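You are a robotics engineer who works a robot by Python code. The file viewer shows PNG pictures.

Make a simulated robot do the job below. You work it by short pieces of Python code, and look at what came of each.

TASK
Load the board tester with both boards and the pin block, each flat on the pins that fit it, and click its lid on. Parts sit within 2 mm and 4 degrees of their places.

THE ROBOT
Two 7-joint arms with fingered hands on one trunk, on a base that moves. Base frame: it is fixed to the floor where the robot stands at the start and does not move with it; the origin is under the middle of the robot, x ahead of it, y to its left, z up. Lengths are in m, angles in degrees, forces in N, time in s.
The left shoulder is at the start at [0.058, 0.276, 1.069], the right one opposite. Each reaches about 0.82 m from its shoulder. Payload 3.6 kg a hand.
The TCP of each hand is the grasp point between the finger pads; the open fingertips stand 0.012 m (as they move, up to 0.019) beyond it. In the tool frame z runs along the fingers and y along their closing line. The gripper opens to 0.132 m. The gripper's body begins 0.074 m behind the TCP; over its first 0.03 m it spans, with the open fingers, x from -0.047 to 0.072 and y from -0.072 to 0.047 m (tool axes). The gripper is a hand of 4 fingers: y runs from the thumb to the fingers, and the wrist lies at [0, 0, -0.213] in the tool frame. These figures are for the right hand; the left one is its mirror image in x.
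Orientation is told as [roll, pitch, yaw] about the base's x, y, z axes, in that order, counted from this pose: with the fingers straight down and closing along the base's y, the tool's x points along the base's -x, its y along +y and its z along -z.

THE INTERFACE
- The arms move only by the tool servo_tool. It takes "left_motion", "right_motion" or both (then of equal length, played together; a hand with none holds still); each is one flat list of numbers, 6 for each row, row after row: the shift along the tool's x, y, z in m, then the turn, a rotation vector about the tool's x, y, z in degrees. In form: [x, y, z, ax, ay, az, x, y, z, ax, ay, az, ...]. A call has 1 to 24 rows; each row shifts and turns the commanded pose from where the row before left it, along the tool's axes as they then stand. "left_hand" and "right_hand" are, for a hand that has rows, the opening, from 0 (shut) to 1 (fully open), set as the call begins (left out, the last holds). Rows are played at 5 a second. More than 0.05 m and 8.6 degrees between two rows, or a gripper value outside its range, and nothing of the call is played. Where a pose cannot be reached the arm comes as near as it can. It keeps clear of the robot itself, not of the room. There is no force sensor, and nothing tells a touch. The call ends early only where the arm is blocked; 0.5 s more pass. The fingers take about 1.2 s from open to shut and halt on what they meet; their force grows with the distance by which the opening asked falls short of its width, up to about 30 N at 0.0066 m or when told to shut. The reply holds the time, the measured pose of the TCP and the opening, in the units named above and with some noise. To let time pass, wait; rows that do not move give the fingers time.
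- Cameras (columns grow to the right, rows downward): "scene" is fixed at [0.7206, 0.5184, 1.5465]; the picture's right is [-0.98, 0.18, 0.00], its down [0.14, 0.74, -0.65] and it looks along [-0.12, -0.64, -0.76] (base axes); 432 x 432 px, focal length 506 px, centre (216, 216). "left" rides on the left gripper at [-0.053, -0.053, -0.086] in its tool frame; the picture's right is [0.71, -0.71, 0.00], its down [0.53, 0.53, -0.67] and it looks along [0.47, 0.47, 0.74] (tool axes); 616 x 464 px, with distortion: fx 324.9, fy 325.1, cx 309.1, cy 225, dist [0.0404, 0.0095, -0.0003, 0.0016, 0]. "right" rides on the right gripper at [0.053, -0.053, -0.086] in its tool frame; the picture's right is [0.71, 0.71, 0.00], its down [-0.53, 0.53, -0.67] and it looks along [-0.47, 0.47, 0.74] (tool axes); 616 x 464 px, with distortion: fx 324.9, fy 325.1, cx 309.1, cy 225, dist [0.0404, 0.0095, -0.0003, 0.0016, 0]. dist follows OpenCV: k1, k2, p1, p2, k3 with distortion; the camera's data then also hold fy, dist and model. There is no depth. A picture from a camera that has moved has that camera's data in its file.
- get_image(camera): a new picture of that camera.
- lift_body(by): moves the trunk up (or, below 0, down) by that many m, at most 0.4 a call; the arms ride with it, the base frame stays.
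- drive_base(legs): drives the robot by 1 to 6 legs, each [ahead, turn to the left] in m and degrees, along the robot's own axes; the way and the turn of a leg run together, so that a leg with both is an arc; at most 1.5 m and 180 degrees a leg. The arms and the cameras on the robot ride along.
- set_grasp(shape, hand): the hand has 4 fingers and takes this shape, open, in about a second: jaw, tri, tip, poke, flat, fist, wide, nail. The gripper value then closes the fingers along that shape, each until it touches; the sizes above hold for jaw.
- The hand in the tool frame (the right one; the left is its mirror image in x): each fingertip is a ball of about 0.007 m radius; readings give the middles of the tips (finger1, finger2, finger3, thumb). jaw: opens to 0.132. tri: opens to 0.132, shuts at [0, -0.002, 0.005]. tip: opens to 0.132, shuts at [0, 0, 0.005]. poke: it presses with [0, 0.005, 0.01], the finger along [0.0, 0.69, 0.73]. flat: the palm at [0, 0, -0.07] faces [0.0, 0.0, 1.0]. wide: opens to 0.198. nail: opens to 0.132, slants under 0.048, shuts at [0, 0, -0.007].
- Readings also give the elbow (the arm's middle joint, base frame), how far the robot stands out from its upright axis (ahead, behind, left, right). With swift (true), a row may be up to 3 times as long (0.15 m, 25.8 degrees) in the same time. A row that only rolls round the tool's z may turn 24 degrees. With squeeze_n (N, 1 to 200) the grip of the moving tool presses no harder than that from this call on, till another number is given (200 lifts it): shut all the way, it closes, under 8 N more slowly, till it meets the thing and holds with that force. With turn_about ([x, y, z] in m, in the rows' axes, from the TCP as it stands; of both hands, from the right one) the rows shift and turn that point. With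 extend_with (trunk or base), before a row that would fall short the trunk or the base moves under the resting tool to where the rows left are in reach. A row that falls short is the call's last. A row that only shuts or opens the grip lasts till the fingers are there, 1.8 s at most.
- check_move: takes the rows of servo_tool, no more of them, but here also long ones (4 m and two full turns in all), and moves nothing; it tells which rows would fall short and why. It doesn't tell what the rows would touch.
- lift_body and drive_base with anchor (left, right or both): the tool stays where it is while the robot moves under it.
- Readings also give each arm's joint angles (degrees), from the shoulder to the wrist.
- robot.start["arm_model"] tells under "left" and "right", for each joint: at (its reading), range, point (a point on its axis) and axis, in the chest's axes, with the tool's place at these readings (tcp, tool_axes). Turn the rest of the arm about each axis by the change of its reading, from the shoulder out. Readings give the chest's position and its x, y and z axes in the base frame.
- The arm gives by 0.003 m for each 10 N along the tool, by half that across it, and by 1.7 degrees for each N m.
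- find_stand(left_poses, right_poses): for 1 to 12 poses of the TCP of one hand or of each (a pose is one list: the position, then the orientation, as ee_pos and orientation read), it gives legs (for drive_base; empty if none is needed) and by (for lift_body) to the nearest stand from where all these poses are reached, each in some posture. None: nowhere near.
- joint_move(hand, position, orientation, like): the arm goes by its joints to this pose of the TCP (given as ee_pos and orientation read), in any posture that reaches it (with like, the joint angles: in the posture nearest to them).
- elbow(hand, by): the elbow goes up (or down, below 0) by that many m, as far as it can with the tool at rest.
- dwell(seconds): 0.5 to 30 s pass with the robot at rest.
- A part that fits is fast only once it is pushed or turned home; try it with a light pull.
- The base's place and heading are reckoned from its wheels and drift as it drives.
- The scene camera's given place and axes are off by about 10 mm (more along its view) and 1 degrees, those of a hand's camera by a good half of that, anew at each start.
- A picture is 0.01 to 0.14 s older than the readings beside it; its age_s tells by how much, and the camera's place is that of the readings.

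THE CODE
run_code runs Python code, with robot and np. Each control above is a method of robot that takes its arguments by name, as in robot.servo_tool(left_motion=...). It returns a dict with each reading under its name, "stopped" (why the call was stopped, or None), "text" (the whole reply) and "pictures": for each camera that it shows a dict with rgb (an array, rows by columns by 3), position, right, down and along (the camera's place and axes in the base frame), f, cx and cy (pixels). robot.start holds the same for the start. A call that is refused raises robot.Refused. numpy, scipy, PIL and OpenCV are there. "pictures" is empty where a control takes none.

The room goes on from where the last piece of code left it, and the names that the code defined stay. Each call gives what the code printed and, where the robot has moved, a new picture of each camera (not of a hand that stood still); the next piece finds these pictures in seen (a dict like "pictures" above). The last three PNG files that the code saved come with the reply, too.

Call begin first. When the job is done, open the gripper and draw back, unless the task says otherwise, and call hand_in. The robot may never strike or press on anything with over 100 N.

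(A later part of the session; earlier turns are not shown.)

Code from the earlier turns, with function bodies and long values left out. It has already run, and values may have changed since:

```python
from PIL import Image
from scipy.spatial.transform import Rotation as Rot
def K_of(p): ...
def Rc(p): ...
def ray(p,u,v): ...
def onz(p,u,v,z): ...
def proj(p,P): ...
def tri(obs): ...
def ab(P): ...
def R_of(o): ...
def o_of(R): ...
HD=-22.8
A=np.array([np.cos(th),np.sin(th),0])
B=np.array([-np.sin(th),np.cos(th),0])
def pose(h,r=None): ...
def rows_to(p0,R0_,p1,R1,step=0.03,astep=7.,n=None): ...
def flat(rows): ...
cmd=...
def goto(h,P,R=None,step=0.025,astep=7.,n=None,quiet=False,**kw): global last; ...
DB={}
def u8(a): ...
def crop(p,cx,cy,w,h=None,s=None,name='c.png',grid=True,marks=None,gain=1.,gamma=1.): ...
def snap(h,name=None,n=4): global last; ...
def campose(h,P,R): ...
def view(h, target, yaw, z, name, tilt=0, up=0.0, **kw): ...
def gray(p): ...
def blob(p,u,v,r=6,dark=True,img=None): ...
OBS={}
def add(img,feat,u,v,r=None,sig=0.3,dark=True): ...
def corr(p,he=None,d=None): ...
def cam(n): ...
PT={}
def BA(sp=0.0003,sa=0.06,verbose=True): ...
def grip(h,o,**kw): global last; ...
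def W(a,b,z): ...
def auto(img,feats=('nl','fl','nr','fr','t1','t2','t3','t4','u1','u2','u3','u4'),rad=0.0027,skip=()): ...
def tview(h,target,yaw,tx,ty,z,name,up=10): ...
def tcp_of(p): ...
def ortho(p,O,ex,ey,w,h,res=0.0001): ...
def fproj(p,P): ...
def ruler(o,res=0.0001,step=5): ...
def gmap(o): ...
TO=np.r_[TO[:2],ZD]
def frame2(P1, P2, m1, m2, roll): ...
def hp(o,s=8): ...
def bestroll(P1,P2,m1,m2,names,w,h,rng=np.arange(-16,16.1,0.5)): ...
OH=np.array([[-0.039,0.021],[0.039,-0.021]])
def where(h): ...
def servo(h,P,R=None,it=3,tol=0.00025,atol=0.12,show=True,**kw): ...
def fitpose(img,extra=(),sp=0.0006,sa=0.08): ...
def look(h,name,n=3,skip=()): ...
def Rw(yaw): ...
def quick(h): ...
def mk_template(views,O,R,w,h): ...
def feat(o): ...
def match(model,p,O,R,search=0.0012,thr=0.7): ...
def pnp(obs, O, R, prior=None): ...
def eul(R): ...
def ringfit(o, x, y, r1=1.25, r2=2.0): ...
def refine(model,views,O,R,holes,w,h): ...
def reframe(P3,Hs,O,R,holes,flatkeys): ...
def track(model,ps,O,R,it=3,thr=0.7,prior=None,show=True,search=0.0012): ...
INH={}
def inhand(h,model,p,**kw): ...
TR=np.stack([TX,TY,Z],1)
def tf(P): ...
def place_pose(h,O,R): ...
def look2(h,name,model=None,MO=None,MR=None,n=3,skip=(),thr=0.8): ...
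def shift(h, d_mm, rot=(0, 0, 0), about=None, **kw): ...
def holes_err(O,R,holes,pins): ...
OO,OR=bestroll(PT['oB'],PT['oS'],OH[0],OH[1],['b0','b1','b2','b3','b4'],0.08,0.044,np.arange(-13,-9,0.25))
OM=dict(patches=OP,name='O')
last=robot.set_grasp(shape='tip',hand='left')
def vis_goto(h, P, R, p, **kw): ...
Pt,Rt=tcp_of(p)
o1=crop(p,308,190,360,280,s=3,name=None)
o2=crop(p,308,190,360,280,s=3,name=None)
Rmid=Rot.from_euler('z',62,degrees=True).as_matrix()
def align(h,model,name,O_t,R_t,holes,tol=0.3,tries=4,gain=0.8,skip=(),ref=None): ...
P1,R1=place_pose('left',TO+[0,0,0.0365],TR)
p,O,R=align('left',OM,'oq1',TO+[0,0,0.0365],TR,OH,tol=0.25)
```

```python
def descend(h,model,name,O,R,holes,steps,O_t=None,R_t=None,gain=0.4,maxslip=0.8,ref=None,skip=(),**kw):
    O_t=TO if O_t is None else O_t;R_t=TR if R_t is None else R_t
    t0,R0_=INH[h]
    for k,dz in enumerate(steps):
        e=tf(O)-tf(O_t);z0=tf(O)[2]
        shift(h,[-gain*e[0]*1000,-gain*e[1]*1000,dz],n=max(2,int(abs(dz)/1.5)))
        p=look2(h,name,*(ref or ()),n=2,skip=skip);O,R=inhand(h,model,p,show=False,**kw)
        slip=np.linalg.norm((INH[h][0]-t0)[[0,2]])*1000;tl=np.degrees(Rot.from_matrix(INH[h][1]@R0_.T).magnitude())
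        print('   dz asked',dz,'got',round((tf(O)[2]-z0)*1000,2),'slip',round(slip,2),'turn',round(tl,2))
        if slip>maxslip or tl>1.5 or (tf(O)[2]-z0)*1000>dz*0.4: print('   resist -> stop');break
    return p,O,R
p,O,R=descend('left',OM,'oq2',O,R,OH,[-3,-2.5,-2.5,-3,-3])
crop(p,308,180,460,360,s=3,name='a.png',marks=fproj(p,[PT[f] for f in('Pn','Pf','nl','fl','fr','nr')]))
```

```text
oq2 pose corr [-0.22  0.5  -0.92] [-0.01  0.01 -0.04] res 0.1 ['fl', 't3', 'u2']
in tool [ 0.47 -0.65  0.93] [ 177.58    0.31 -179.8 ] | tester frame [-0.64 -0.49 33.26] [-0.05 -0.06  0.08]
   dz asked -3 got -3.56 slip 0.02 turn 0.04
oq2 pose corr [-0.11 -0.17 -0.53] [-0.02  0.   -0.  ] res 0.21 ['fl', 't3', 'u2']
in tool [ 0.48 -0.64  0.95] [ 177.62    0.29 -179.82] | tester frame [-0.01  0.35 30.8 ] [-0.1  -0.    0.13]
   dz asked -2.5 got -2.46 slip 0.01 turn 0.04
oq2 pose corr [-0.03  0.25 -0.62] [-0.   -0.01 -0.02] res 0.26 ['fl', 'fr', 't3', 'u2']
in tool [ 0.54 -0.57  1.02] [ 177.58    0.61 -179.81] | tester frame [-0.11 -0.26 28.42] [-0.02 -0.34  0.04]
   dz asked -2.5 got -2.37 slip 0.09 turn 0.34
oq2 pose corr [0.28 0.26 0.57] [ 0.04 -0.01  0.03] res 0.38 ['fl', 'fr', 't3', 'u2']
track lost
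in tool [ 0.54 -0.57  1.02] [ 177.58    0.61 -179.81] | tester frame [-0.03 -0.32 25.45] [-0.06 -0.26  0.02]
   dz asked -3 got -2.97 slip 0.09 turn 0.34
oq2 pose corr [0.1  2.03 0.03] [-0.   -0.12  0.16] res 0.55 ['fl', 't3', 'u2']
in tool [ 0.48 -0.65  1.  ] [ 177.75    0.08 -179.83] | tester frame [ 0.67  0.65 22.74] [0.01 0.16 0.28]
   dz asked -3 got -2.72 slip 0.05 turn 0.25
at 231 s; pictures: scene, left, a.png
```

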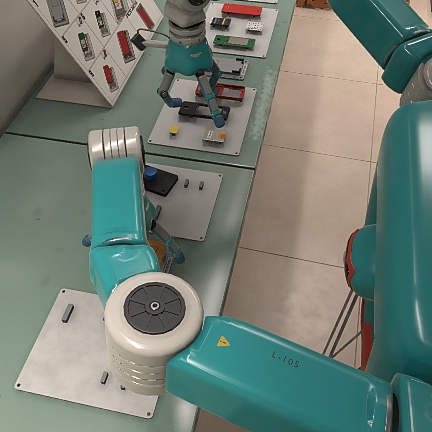

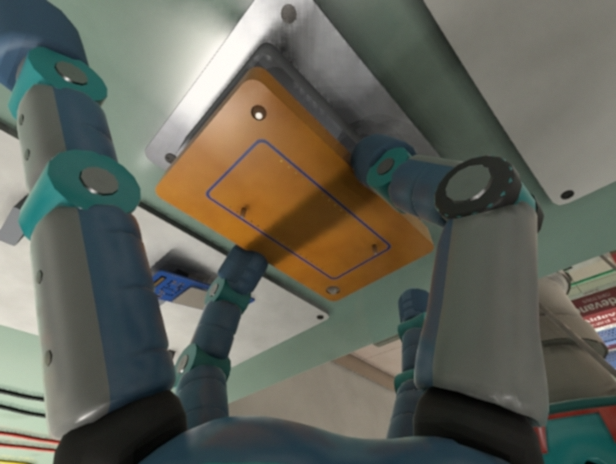

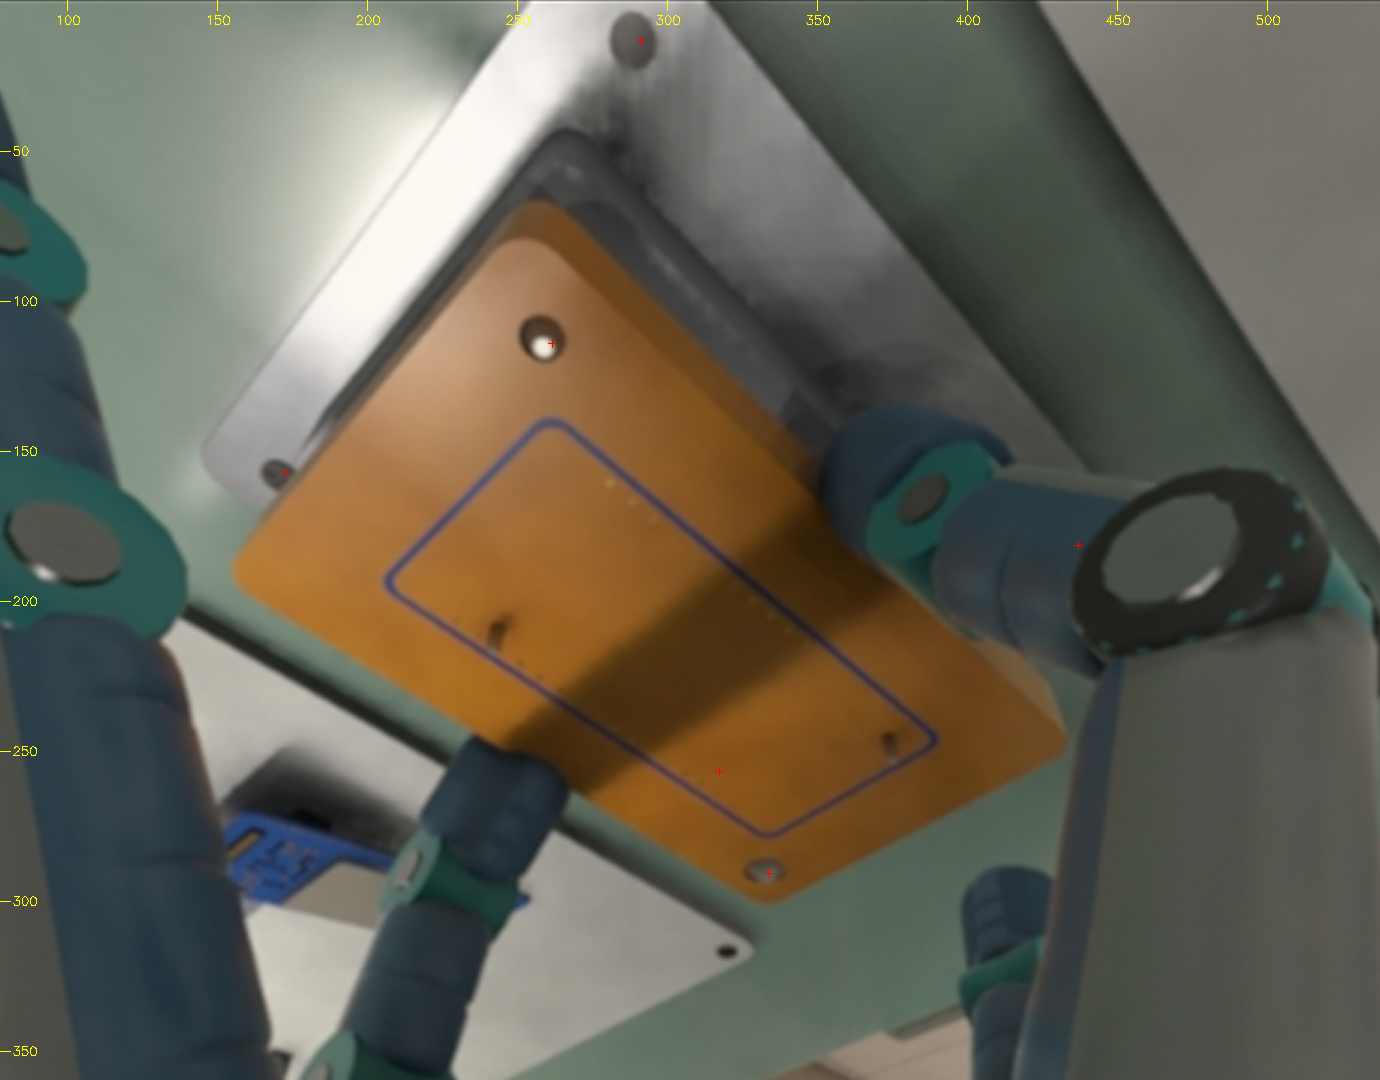

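```python
_auto=auto
def auto(img,feats=('nl','fl','nr','fr','t1','t2','t3','t4','u1','u2','u3','u4'),rad=0.0027,skip=()):
    p=cam(img);got=[]
    for f in feats:
        if f in skip or f not in PT: continue
        d=(PT[f]-p['position'])@p['along']
        if d<0.05: continue
        u,v=proj(p,PT[f])[0]
        if not(8<u<608 and 8<v<400): continue
        dist=np.linalg.norm(PT[f]-p['position']);cs=(p['position'][2]-PT[f][2])/dist
        r_=rad*325/d; rexp=r_*np.sqrt(cs*dist/d)
        uv,rr,con=blob(DB[img],u,v,max(2.5,r_*1.25))
        if np.hypot(*(uv-[u,v]))<6 and 0.84<rr/rexp<1.1 and con>20: OBS[(img,f)]=(uv,0.3);got.append((f,np.round(uv-[u,v],1),round(rr/rexp,2)))
    print(img,got)
p,O,R=descend('left',OM,'oq3',O,R,OH,[-3,-3,-2.5,-2,-1.5,-1.2],gain=0,skip=('fl',),thr=0.6)
crop(p,308,180,460,360,s=3,name='a.png',marks=fproj(p,[PT[f] for f in('Pn','Pf','nl','fl','fr','nr')]))
```

```text
oq3 pose corr [ 0.55 -0.37 -1.16] [-0.03 -0.06  0.01] res 0.09 ['t3', 'u2']
in tool [ 0.5  -0.68  1.06] [ 177.76    0.12 -179.77] | tester frame [-0.48  0.54 19.34] [0.07 0.11 0.08]
   dz asked -3 got -3.39 slip 0.06 turn 0.08
oq3 pose corr [ 0.47  0.73 -1.22] [ 0.01 -0.06 -0.01] res 0.13 ['t3', 'u2']
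in tool [ 0.48 -0.67  1.03] [ 177.8     0.06 -179.82] | tester frame [-0.5  -0.03 16.49] [0.14 0.18 0.12]
   dz asked -3 got -2.86 slip 0.02 turn 0.06
oq3 pose corr [-0.12  0.81 -0.39] [ 0.02 -0.01 -0.  ] res 0.14 ['t3', 'u2']
in tool [ 0.44 -0.67  1.08] [ 177.86    0.39 -179.8 ] | tester frame [-0.47  0.36 13.46] [ 0.2  -0.04  0.03]
   dz asked -2.5 got -3.02 slip 0.09 turn 0.33
oq3 pose corr [ 0.13  0.74 -1.41] [-0.01 -0.04 -0.01] res 0.13 ['t3', 'u2']
in tool [ 0.45 -0.67  1.04] [ 177.88    0.42 -179.76] | tester frame [-0.55  0.01 11.22] [ 0.22 -0.08  0.04]
   dz asked -2 got -2.24 slip 0.04 turn 0.37
oq3 pose corr [-0.41  0.27 -0.99] [-0.   -0.02  0.04] res 0.24 ['t3', 'u2']
in tool [ 0.51 -0.69  1.  ] [ 177.83    0.16 -179.73] | tester frame [ 0.39 -0.05 10.79] [0.14 0.12 0.02]
   dz asked -1.5 got -0.44 slip 0.03 turn 0.16
   resist -> stop
at 240 s; pictures: scene, left, a.png
```

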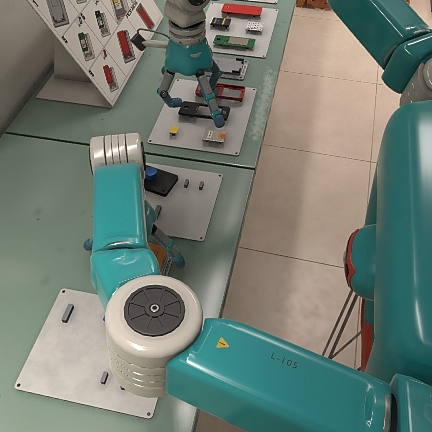

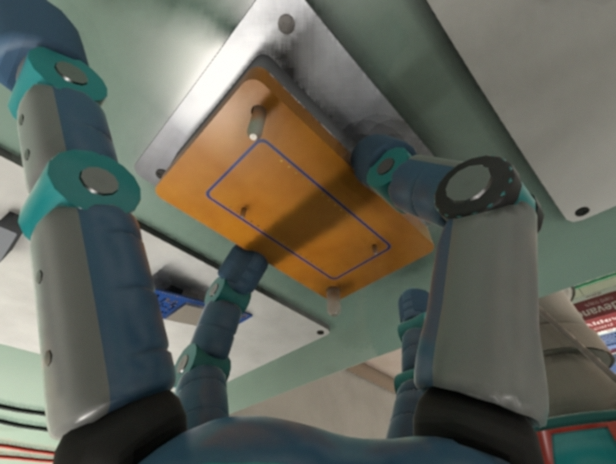

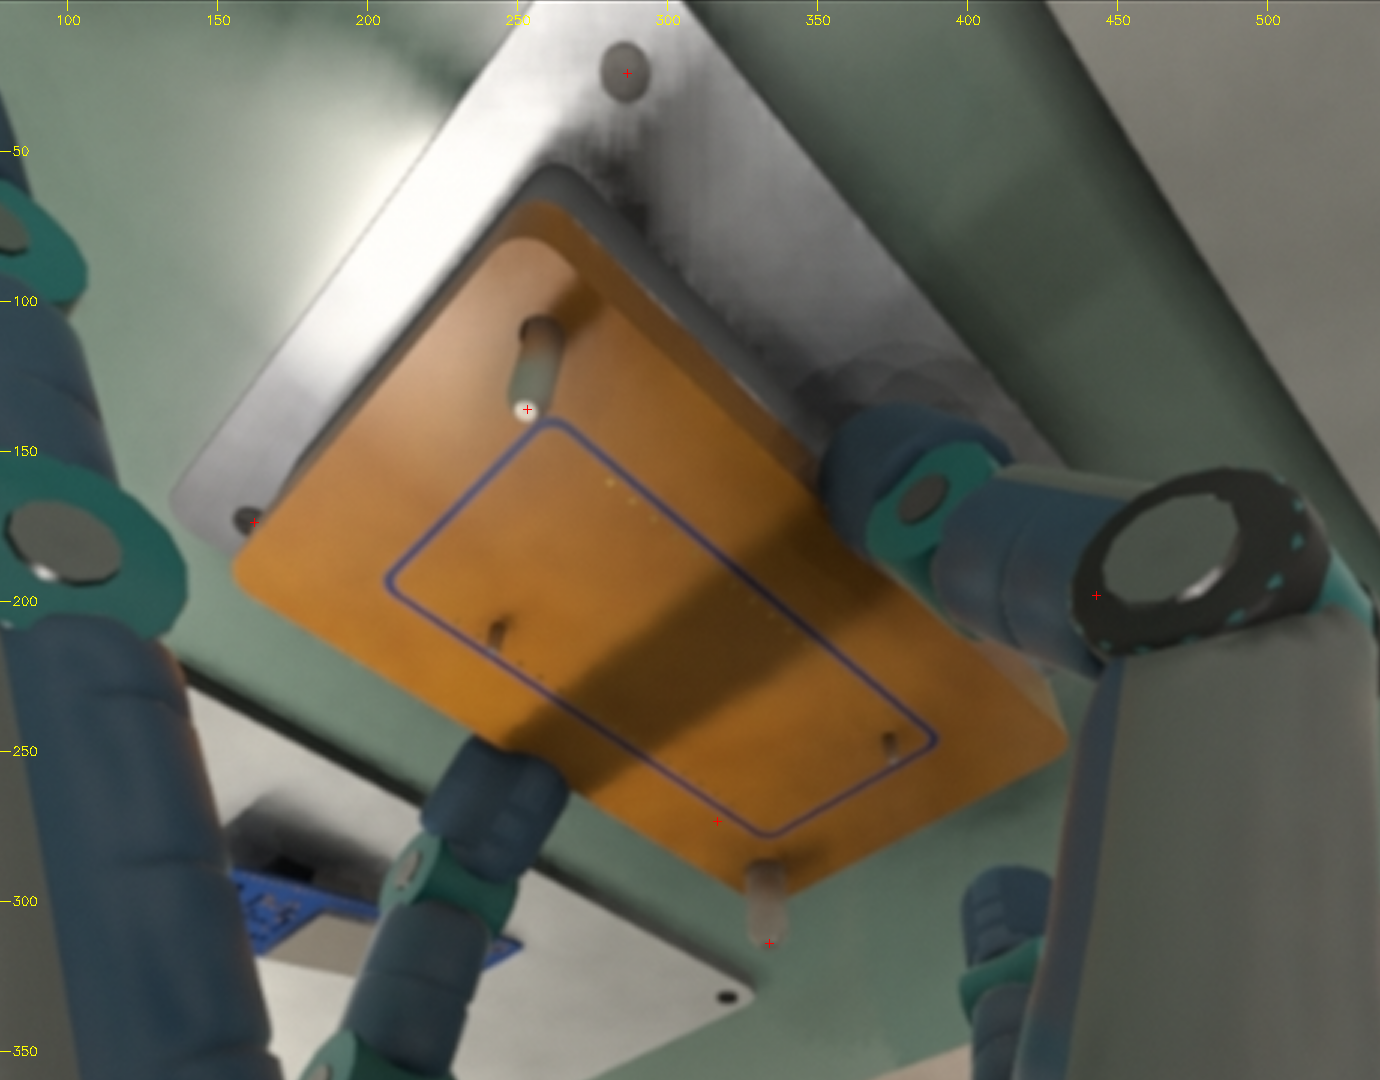

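```python
p,O,R=descend('left',OM,'oq4',O,R,OH,[-1.5],gain=0,skip=('fl',),thr=0.6)
grip('left',0.56)
p=look('left','oq5',skip=('fl',));O,R=track(OM,p,O,R,thr=0.6);print(tf(O)*1000,eul(TR.T@R))
shift('left',[0,0,60],step=0.01)
p=look('left','oq6');O,R=track(OM,p,O,R,thr=0.6);print(tf(O)*1000,eul(TR.T@R))
crop(p,308,150,360,280,s=3,name='a.png',marks=fproj(p,[PT[f] for f in('Pn','Pf','nl','fl','fr','nr')]))
```

```text
left at [ 0.7652 -0.0108  0.8482] err mm [-1.9  1.2  3.3] deg [0.01 0.17 0.4 ] gap 0.0509 j [99.0, 16.0, -79.5, 65.0, -84.4, 87.7, -21.1]
oq4 pose corr [ 0.01  0.53 -0.46] [ 0.03 -0.03  0.01] res 0.14 ['t3', 'u2']
in tool [ 0.45 -0.68  0.65] [ 177.73    0.5  -179.73] | tester frame [0.12 0.12 9.72] [ 0.01 -0.2   0.02]
   dz asked -1.5 got -1.07 slip 0.35 turn 0.35
gap 0.0734 [[-0.0942, 0.0002, -0.0074], [0.0004, 0.0441, 0.0046], [0.0952, -0.0007, -0.0088], [0.0005, -0.0432, 0.0051]] None
oq5 pose corr [ 0.11  0.02 -0.05] [-0.   -0.   -0.01] res 0.02 ['u2']
n [4] rms 0.01 sd mm [0.05 0.15 0.18] deg [0.24 0.18 0.11]
[ 0.4123 -0.3632 10.0628] [-0.0216 -0.1402  0.0555]
oq6 pose corr [-0.12  0.24 -0.43] [-0.01  0.    0.01] res 0.08 ['u1', 'u2']
n [4] rms 0.02 sd mm [0.07 0.2  0.4 ] deg [0.46 0.38 0.15]
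[ 0.147  -0.1432 10.034 ] [ 0.0423 -0.1529  0.0891]
at 248 s; pictures: scene, left, a.png
```

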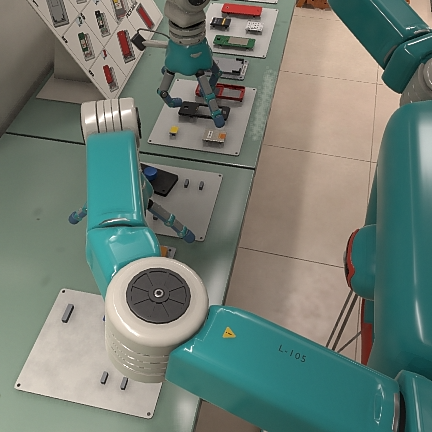

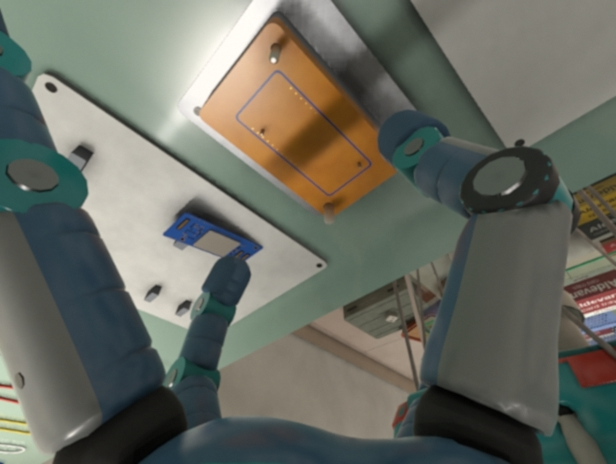

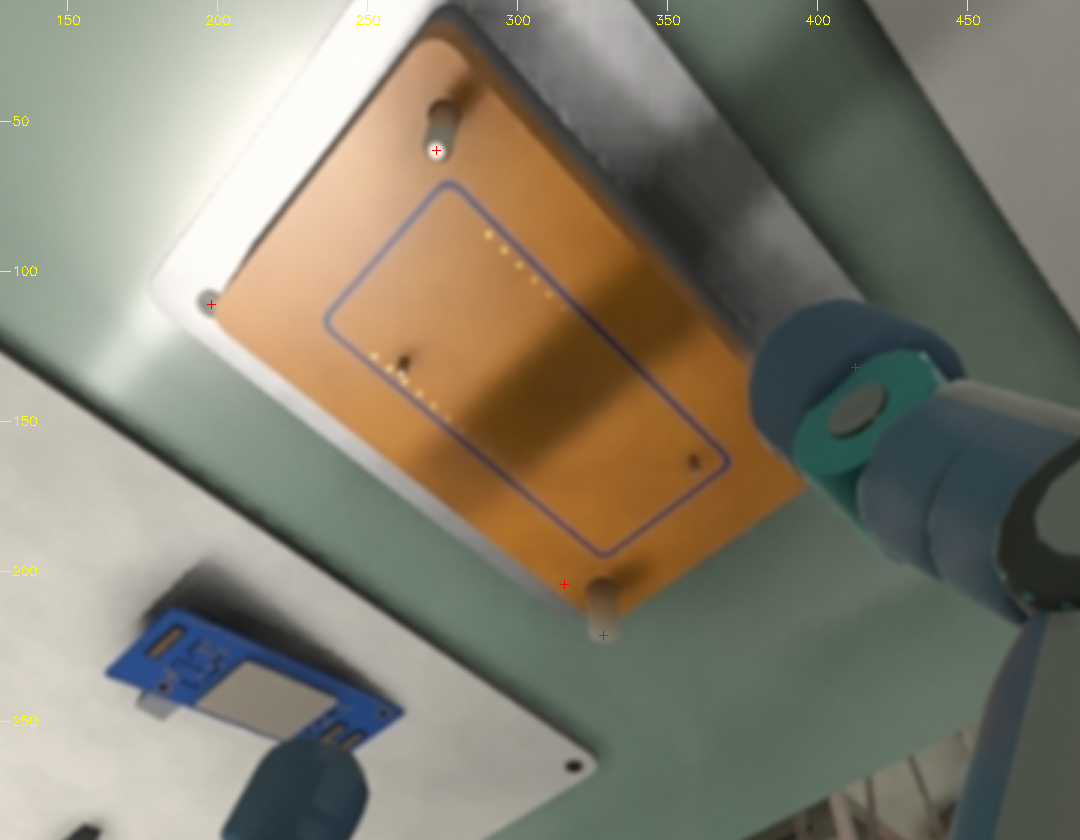

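```python
goto('left',W(0.66,0.62,0.98),Rw(HD+45),quiet=True)
goto('right',W(0.70,0.27,0.95),Rw(HD+170),quiet=True)
grip('right',0.9,squeeze_n=5)
ims=[]
T2=TO+[0,0,0.01]
for i,yaw in enumerate((200,120,45)):
    view('right',T2,yaw,0.905,'k%d'%i,up=11,quiet=True);auto('k%d'%i);fitpose('k%d'%i);ims.append(u8(DB['k%d'%i]['rgb']))
BC=(PT['bh1']+PT['bh2'])/2
for i,yaw in enumerate((45,120,200)):
    view('right',BC,yaw,0.90,'c%d'%i,up=11,quiet=True);auto('c%d'%i);fitpose('c%d'%i);ims.append(u8(DB['c%d'%i]['rgb']));print(last['right_joint angles'])
Image.fromarray(np.vstack([np.hstack(ims[i:i+2]) for i in range(0,6,2)])).save('a.png')
```

```text
gap 0.1173 [[0.0938, 0.0, -0.007], [-0.0004, 0.0658, 0.0053], [-0.0956, 0.0003, -0.0095], [0.0002, -0.0658, 0.0051]] None
k0 [('nl', array([-0.3,  3.1]), np.float64(0.97)), ('fl', array([-0.9,  3.7]), np.float64(0.97)), ('t2', array([0.2, 1.3]), np.float64(0.98)), ('t3', array([-0.1,  1.7]), np.float64(0.99))]
k0 pose corr [ 1.09  0.56 -0.46] [ 0.02 -0.05 -0.06] res 0.19 ['nl', 'fl', 't2', 't3']
k1 [('nl', array([2.7, 0.4]), np.float64(0.96)), ('fl', array([3.9, 1. ]), np.float64(0.95)), ('nr', array([2.5, 0.3]), np.float64(0.98)), ('fr', array([3.9, 1.1]), np.float64(0.96)), ('t3', array([2.6, 0.4]), np.float64(0.97)), ('u2', array([2.3, 0.5]), np.float64(0.93))]
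k1 pose corr [1.26 1.04 0.04] [ 0.02 -0.04 -0.03] res 0.18 ['nl', 'fl', 'nr', 'fr', 't3', 'u2']
k2 [('nr', array([-0.5, -3.1]), np.float64(0.96)), ('fr', array([-0.6, -3.3]), np.float64(0.99)), ('u1', array([-0.6, -2. ]), np.float64(0.98)), ('u2', array([-0.4, -1.9]), np.float64(0.97)), ('u3', array([-0.6, -1.8]), np.float64(0.89)), ('u4', array([-0.5, -1.5]), np.float64(0.99))]
k2 pose corr [0.23 0.9  0.72] [ 0.09 -0.    0.04] res 0.21 ['nr', 'fr', 'u1', 'u2', 'u3', 'u4']
c0 [('u2', array([ 2.4, -1.6]), np.float64(0.99))]
c0 pose corr [ 1.01  0.3  -0.04] [ 0.01 -0.04 -0.02] res 0.08 ['u2']
[109.8, 12.1, -85.5, 61.3, -71.6, 83.8, 114.6]
c1 [('nl', array([-0.8,  1.2]), np.float64(0.98)), ('u2', array([-0.4,  0.6]), np.float64(0.95)), ('u3', array([1., 0.]), np.float64(0.97))]
c1 pose corr [ 0.82 -0.71  0.7 ] [ 0.03 -0.02  0.01] res 0.22 ['nl', 'u2', 'u3']
[107.9, 6.8, -81.0, 51.1, -76.3, 87.7, 35.5]
c2 [('fl', array([-1.8,  0.8]), np.float64(1.0)), ('t1', array([-1.1,  0. ]), np.float64(0.95)), ('t3', array([-1. ,  0.1]), np.float64(1.01)), ('u2', array([-1.1,  0.6]), np.float64(0.96))]
c2 pose corr [ 0.98 -0.21  0.09] [-0.01 -0.02  0.  ] res 0.16 ['fl', 't1', 't3', 'u2']
[106.0, 2.6, -74.1, 47.2, -82.9, 91.5, -43.7]
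at 281 s; pictures: scene, right, left, a.png
```

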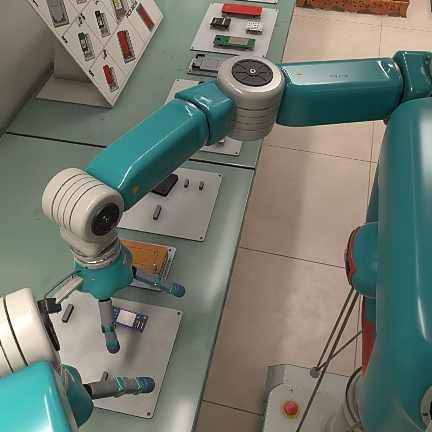

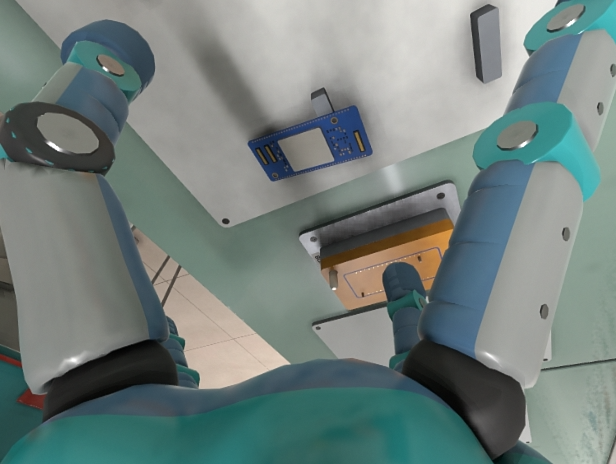

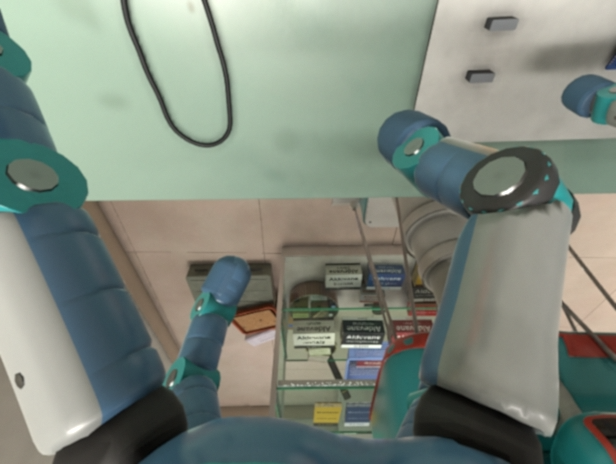

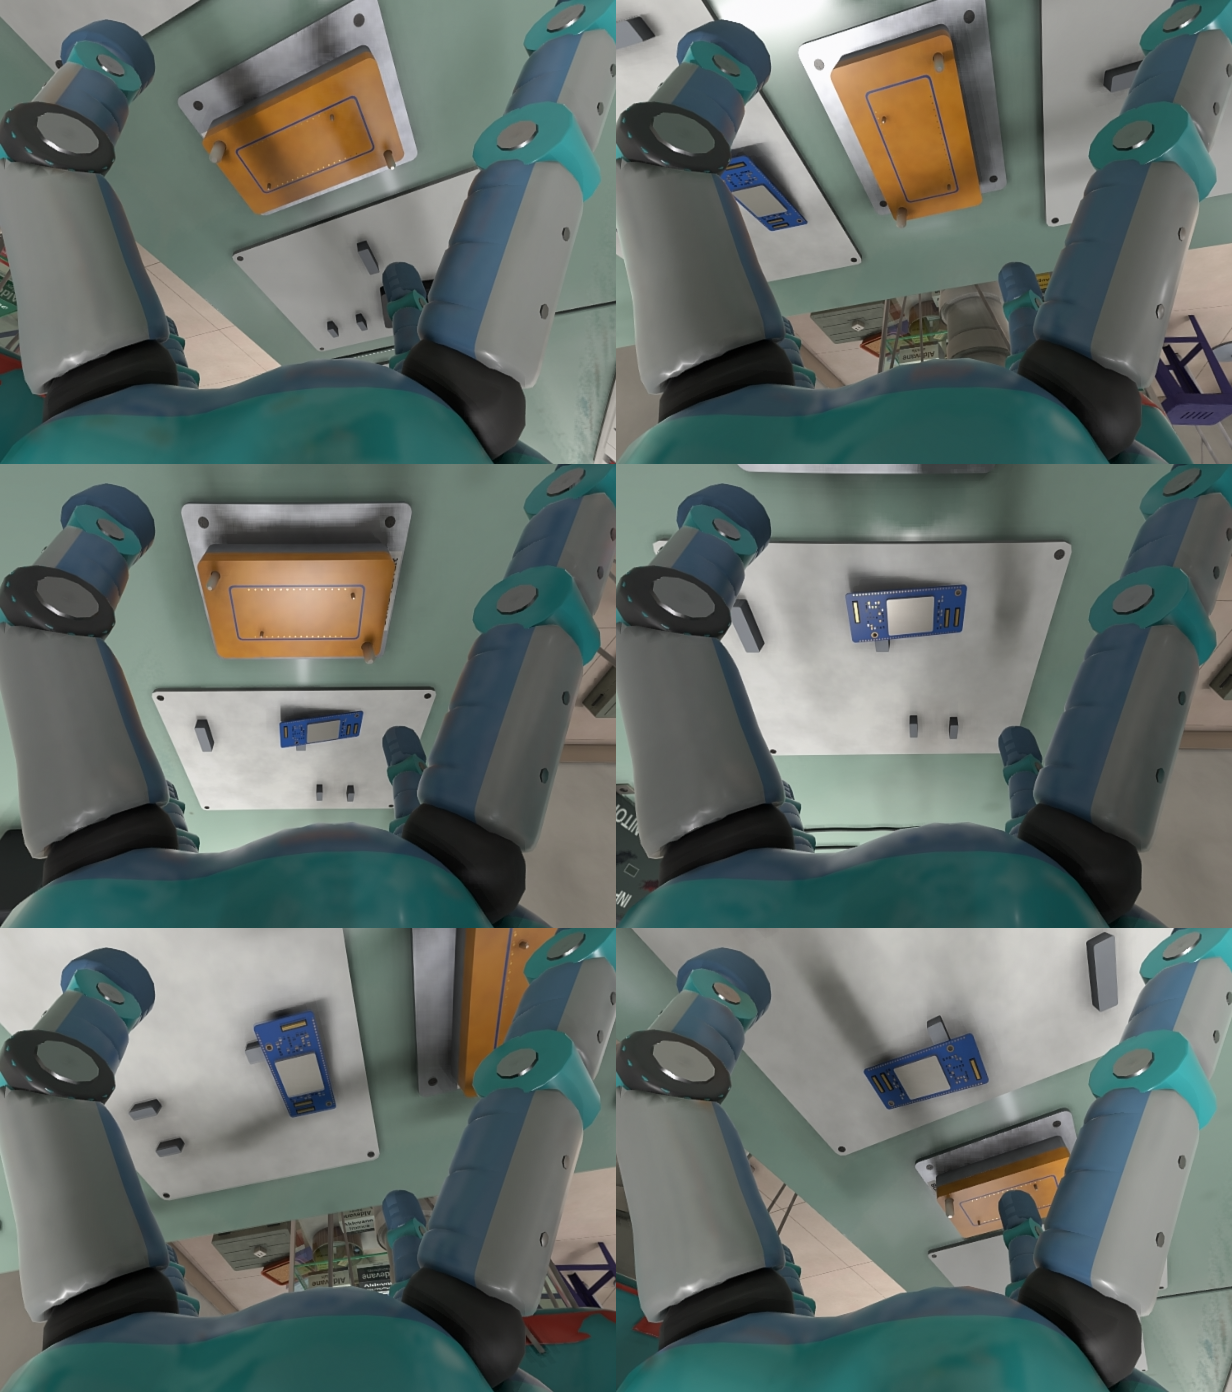

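```python
goto('left',W(0.62,0.68,1.0),quiet=True)
BH=np.array([[-0.028,-0.011],[0.020,0.011]])
BO,BR=bestroll(PT['bh1'],PT['bh2'],BH[0],BH[1],['c0','c1','c2','b2','b3'],0.06,0.026);print(BO,ab(BO),eul(BR))
oo=[ruler(ortho(cam(n),BO,BR[:,0],BR[:,1],0.0760001,0.0400001)) for n in('c0','c1','c2','b2')]
Image.fromarray(np.vstack([np.hstack(oo[:2]),np.hstack(oo[2:])])).save('a.png')
KO,KR=track(OM,[cam(n) for n in('k0','k1','k2')],T2,TR,thr=0.6);print(tf(KO)*1000,eul(TR.T@KR))
oo=[ruler(ortho(cam(n),KO,KR[:,0],KR[:,1],0.0760001,0.0400001)) for n in('k0','k1','k2')]
oo.append(ruler(np.mean([ortho(cam(n),KO,KR[:,0],KR[:,1],0.0760001,0.0400001) for n in('k0','k1','k2')],0)))
Image.fromarray(np.vstack([np.hstack(oo[:2]),np.hstack(oo[2:])])).save('b.png')
```

```text
roll -5.0 0.6281156
[0.7937 0.097  0.8331] [0.6941 0.397  0.8331] [ -0.2514 -11.3321 -23.5968]
n [4, 4, 4] rms 0.09 sd mm [0.03 0.03 0.07] deg [0.25 0.15 0.06]
[ 0.1357 -0.0406  9.8031] [ 0.1599 -0.1437  0.1182]
at 282 s; pictures: scene, left, a.png, b.png
```

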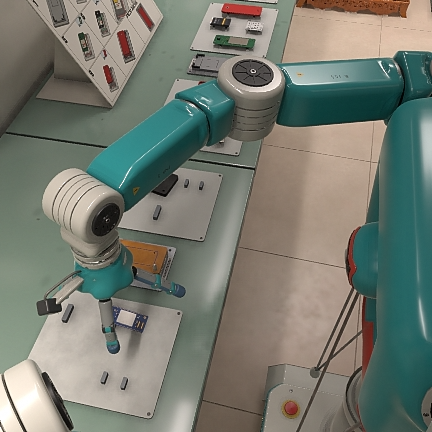

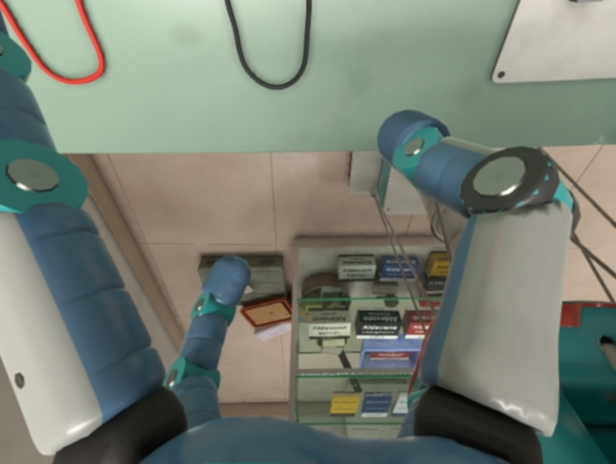

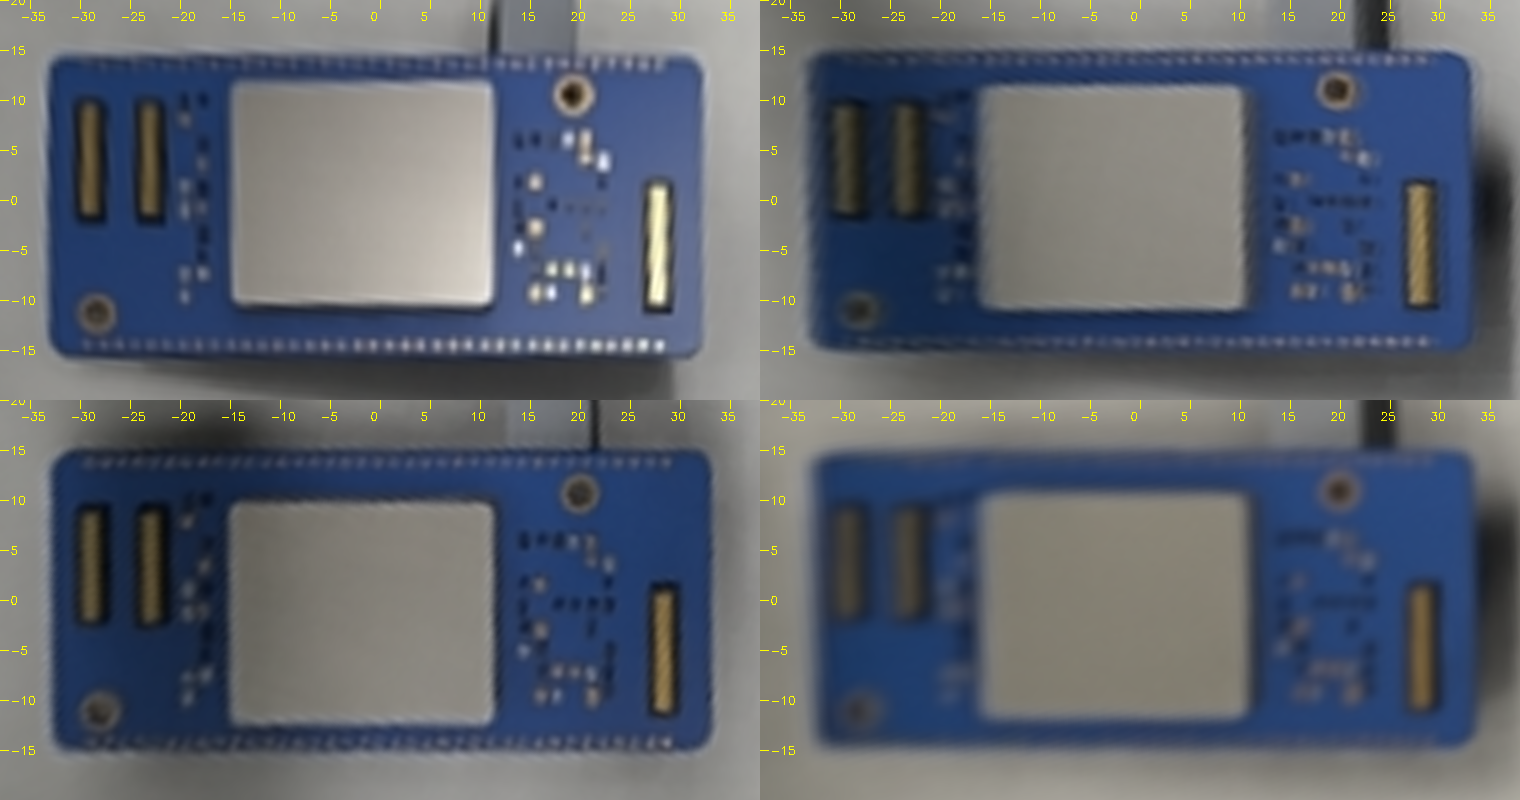

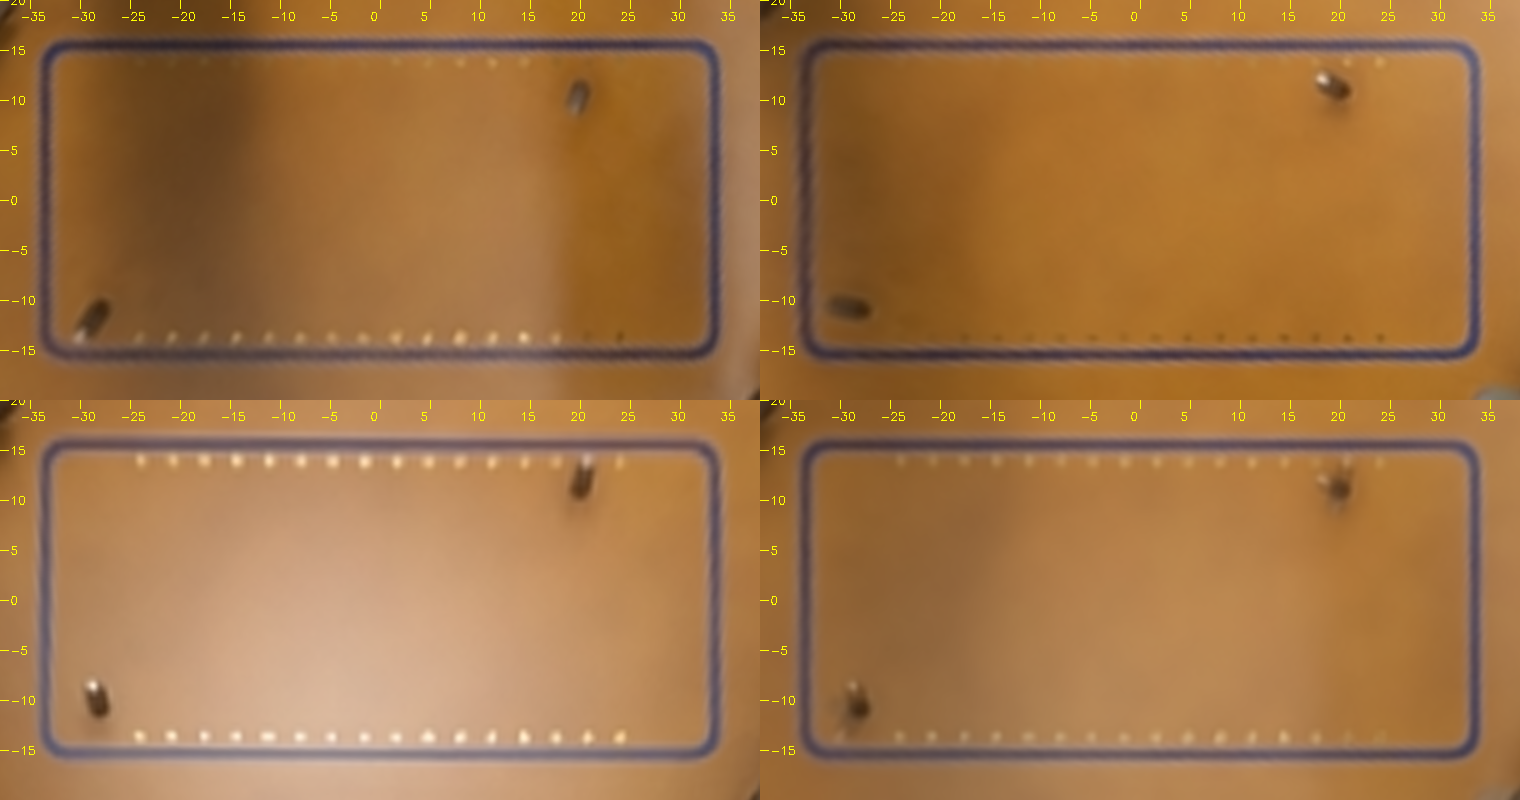

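```python
add('c0','u4',157,287,3)
BW,BHt=0.0760001,0.0400001
for n in('c0','c1','c2','b0','b1','b2','b3','b4'):
    p=cam(n);o=ortho(p,BO,BR[:,0],BR[:,1],BW,BHt)
    for f,m in zip(('bh1','bh2'),BH):
        try:
            c=ringfit(o,*(m*1000))
            print(n,f,np.round(c,2))
            if 1.8<c[2]<2.4 and np.hypot(*(c[:2]-m*1000))<1.0: OBS[(n,f)]=(fproj(p,BO+BR@np.r_[c[:2]/1000,0])[0],0.3)
            else: OBS.pop((n,f),None)
        except Exception as e: print(n,f,'fail')
keep=dict(OBS);ptk=dict(PT)
for n in('c0','c1','c2'):
    fitpose(n)
for it in range(3):
    for f in('bh1','bh2'):
        X,e=tri([(cam(i),*OBS[(i,g)][0]) for i,g in OBS if g==f]);PT[f]=X
    for n in('c0','c1','c2'): fitpose(n)
for f in('bh1','bh2'):
    X,e=tri([(cam(i),*OBS[(i,g)][0]) for i,g in OBS if g==f]);PT[f]=X;print(f,X,np.abs(e).max(1))
print(np.linalg.norm(PT['bh1']-PT['bh2'])*1000,np.hypot(48,22))
BO,BR=bestroll(PT['bh1'],PT['bh2'],BH[0],BH[1],['c0','c1','c2','b2','b3'],0.06,0.026,np.arange(-7,-3,0.2));print(BO,ab(BO),eul(BR))
grip('right',0.31)
yb=eul(BR)[2]
goto('right',[BO[0],BO[1],0.88],Rw(yb+180),quiet=True)
p=look('right','bp0');print(tcp_of(p)[0])
vis_goto('right',np.array([BO[0],BO[1],0.848]),Rw(yb+180),p,step=0.01)
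p=look('right','bp1');print(tcp_of(p)[0],last['right_joint angles'])
crop(p,308,200,400,300,s=3,name='b.png',marks=fproj(p,[BO+BR@np.r_[m,0] for m in BH]))
```

```text
bad c0 u4 [147.9518 290.7614] 5.556622981616415 4.381935
c0 bh1 [-28.31 -11.37   2.07]
c0 bh2 [19.39 10.48  2.14]
c1 bh1 [-28.22 -11.07   2.16]
c1 bh2 [19.58 10.93  2.02]
c2 bh1 [-27.97 -11.14   2.13]
c2 bh2 [20.02 10.61  2.05]
b0 bh1 [-27.89 -10.94   2.21]
b0 bh2 [20.09 10.96  2.23]
b1 bh1 [-27.91 -11.14   2.3 ]
b1 bh2 [20.12 10.79  2.23]
b2 bh1 [-27.91 -10.95   2.33]
b2 bh2 [19.97 10.76  2.28]
b3 bh1 [-27.72 -10.69   2.39]
b3 bh2 [20.07 10.81  2.38]
b4 bh1 [-27.85 -11.03   2.38]
b4 bh2 [20.02 10.72  2.33]
c0 pose corr [ 1.28 -0.02  0.9 ] [ 0.02 -0.07  0.01] res 0.22 ['u2', 'bh1', 'bh2']
c1 pose corr [ 1.15 -0.72  0.79] [0.01 0.   0.02] res 0.31 ['nl', 'u2', 'u3', 'bh1', 'bh2']
c2 pose corr [ 1.08 -0.    0.11] [-0.02 -0.01  0.01] res 0.32 ['fl', 't1', 't3', 'u2', 'bh1', 'bh2']
c0 pose corr [ 1.3  -0.06  0.91] [ 0.01 -0.06  0.  ] res 0.18 ['u2', 'bh1', 'bh2']
c1 pose corr [ 1.08 -0.79  0.7 ] [0.02 0.   0.  ] res 0.29 ['nl', 'u2', 'u3', 'bh1', 'bh2']
c2 pose corr [ 1.03 -0.09  0.08] [-0.02 -0.01  0.01] res 0.18 ['fl', 't1', 't3', 'u2', 'bh1', 'bh2']
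c0 pose corr [ 1.3  -0.07  0.9 ] [ 0.01 -0.06 -0.  ] res 0.17 ['u2', 'bh1', 'bh2']
c1 pose corr [ 1.07 -0.81  0.69] [ 0.02  0.   -0.  ] res 0.3 ['nl', 'u2', 'u3', 'bh1', 'bh2']
c2 pose corr [ 1.03 -0.11  0.07] [-0.02 -0.01  0.01] res 0.17 ['fl', 't1', 't3', 'u2', 'bh1', 'bh2']
c0 pose corr [ 1.3  -0.07  0.89] [ 0.01 -0.06 -0.  ] res 0.16 ['u2', 'bh1', 'bh2']
c1 pose corr [ 1.07 -0.82  0.68] [ 0.03  0.   -0.  ] res 0.3 ['nl', 'u2', 'u3', 'bh1', 'bh2']
c2 pose corr [ 1.03 -0.11  0.07] [-0.02 -0.01  0.01] res 0.17 ['fl', 't1', 't3', 'u2', 'bh1', 'bh2']
bh1 [0.7642 0.0979 0.8276] [0.2 0.1 0.3 0.2 0.2 0.1 0.1 0.2]
bh2 [0.816  0.0991 0.8371] [0.1 0.  0.1 0.1 0.3 0.1 0.2 0.1]
52.70659141324361 52.80151512977634
roll -5.399999999999999 0.6543463
[0.7937 0.0969 0.8331] [0.6941 0.3969 0.8331] [ -0.5205 -11.6975 -23.7396]
gap 0.0402 [[0.0946, -0.0001, -0.0093], [-0.0005, 0.0256, -0.0069], [-0.0956, 0.0003, -0.0095], [0.0, -0.0281, -0.0063]] None
bp0 pose corr [0.94 0.06 0.46] [ 0.01 -0.01  0.04] res 0.14 ['fl', 'u2']
[0.7933 0.0974 0.8818]
bp1 pose corr [ 0.5  -0.67 -0.54] [-0.02 -0.04  0.03] res 0.1 ['u2']
[0.7923 0.0967 0.8474] [100.2, 5.6, -77.9, 55.7, -85.4, 86.0, -19.1]
at 289 s; pictures: scene, right, b.png
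```

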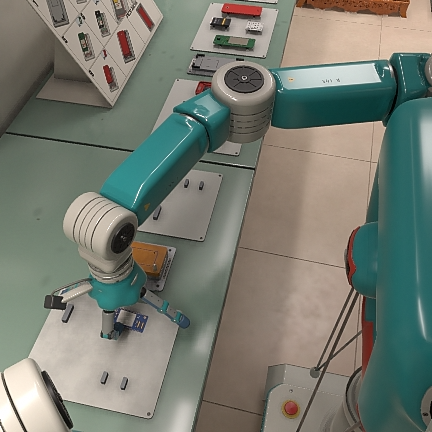

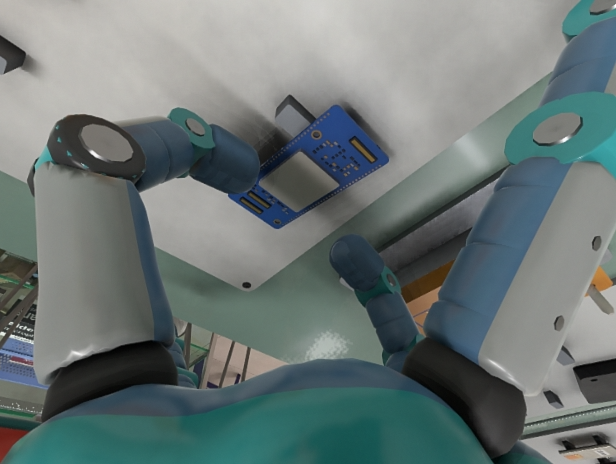

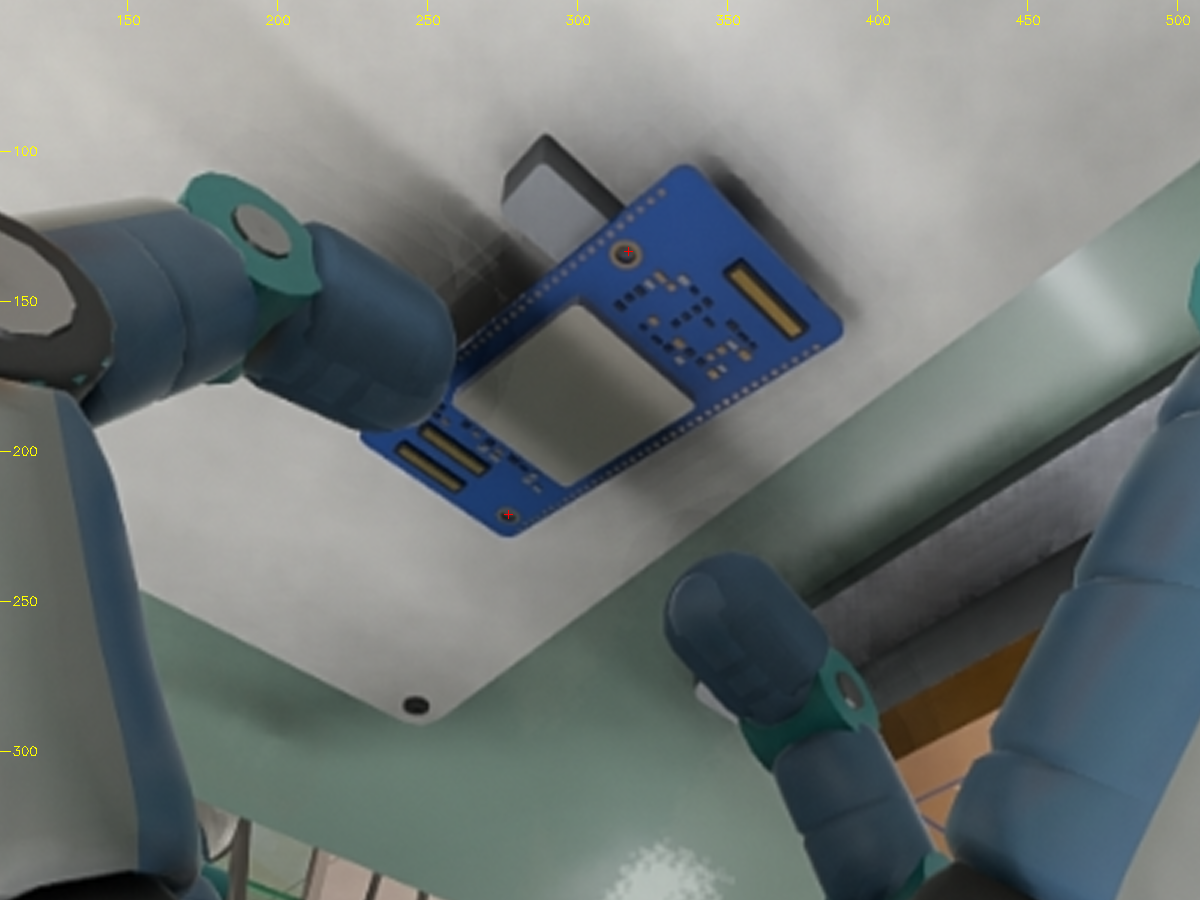

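```python
Image.fromarray(ruler(ortho(cam('k2'),W(0.72,0.42,0.8343),A,B,0.24,0.16,0.0002),0.0002,10)).save('a.png')
Image.fromarray(ruler(ortho(cam('c2'),W(0.72,0.42,0.8343),A,B,0.24,0.16,0.0002),0.0002,10)).save('b.png')
for n in('bp0','bp1'):
    p=cam(n);o=ortho(p,BO,BR[:,0],BR[:,1],BW,BHt)
    for f,m in zip(('bh1','bh2'),BH):
        try:
            c=ringfit(o,*(m*1000));print(n,f,c)
            if 1.8<c[2]<2.4 and np.hypot(*(c[:2]-m*1000))<1.0: OBS[(n,f)]=(fproj(p,BO+BR@np.r_[c[:2]/1000,0])[0],0.3)
        except Exception: pass
    fitpose(n)
BP=[(-28,-11,2.8,2.8),(20,11,2.8,2.6),(17,5.5,3.5,2),(21.5,4.5,2.2,2.6),(15.5,-1,2.4,3.2),(20.5,-1.5,3,2.4),(16,-7,3,3),(20.8,-8,2.6,2.8),(-18.7,-7.5,1.9,3),(-18.7,0.5,1.9,3.2),(-18.7,8,1.9,2.8),
    (28,1.3,2.6,2.4),(28,-10,2.6,2.4),(-29,9.3,2.4,2.2),(-29,-1.3,2.4,2.2),(-23.2,-1.3,2.2,2.2),(-23.2,9.3,2.2,2.2),(27,13,3,1.3),(27,-13.2,3,1.2)]
BM=dict(patches=BP,name='B');BM['T']=mk_template([cam(n) for n in('c0','c1','c2','bp0','bp1')],BO,BR,BW,BHt)
Image.fromarray(ruler(BM['T'])).resize((1520,800)).save('c.png')
```

```text
bp0 bh1 [-27.8685 -11.1425   2.0485]
bp0 bh2 [20.0304 10.9209  2.0139]
bp0 pose corr [0.92 0.17 0.53] [ 0.   -0.02  0.04] res 0.17 ['fl', 'u2', 'bh1', 'bh2']
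bp1 bh1 [-28.3589 -11.2319   2.0495]
bp1 bh2 [19.4477 10.8278  1.9794]
bp1 pose corr [ 1.13 -0.67 -0.24] [-0.02 -0.03  0.01] res 0.15 ['u2', 'bh1', 'bh2']
at 289 s; pictures: a.png, b.png, c.png
```

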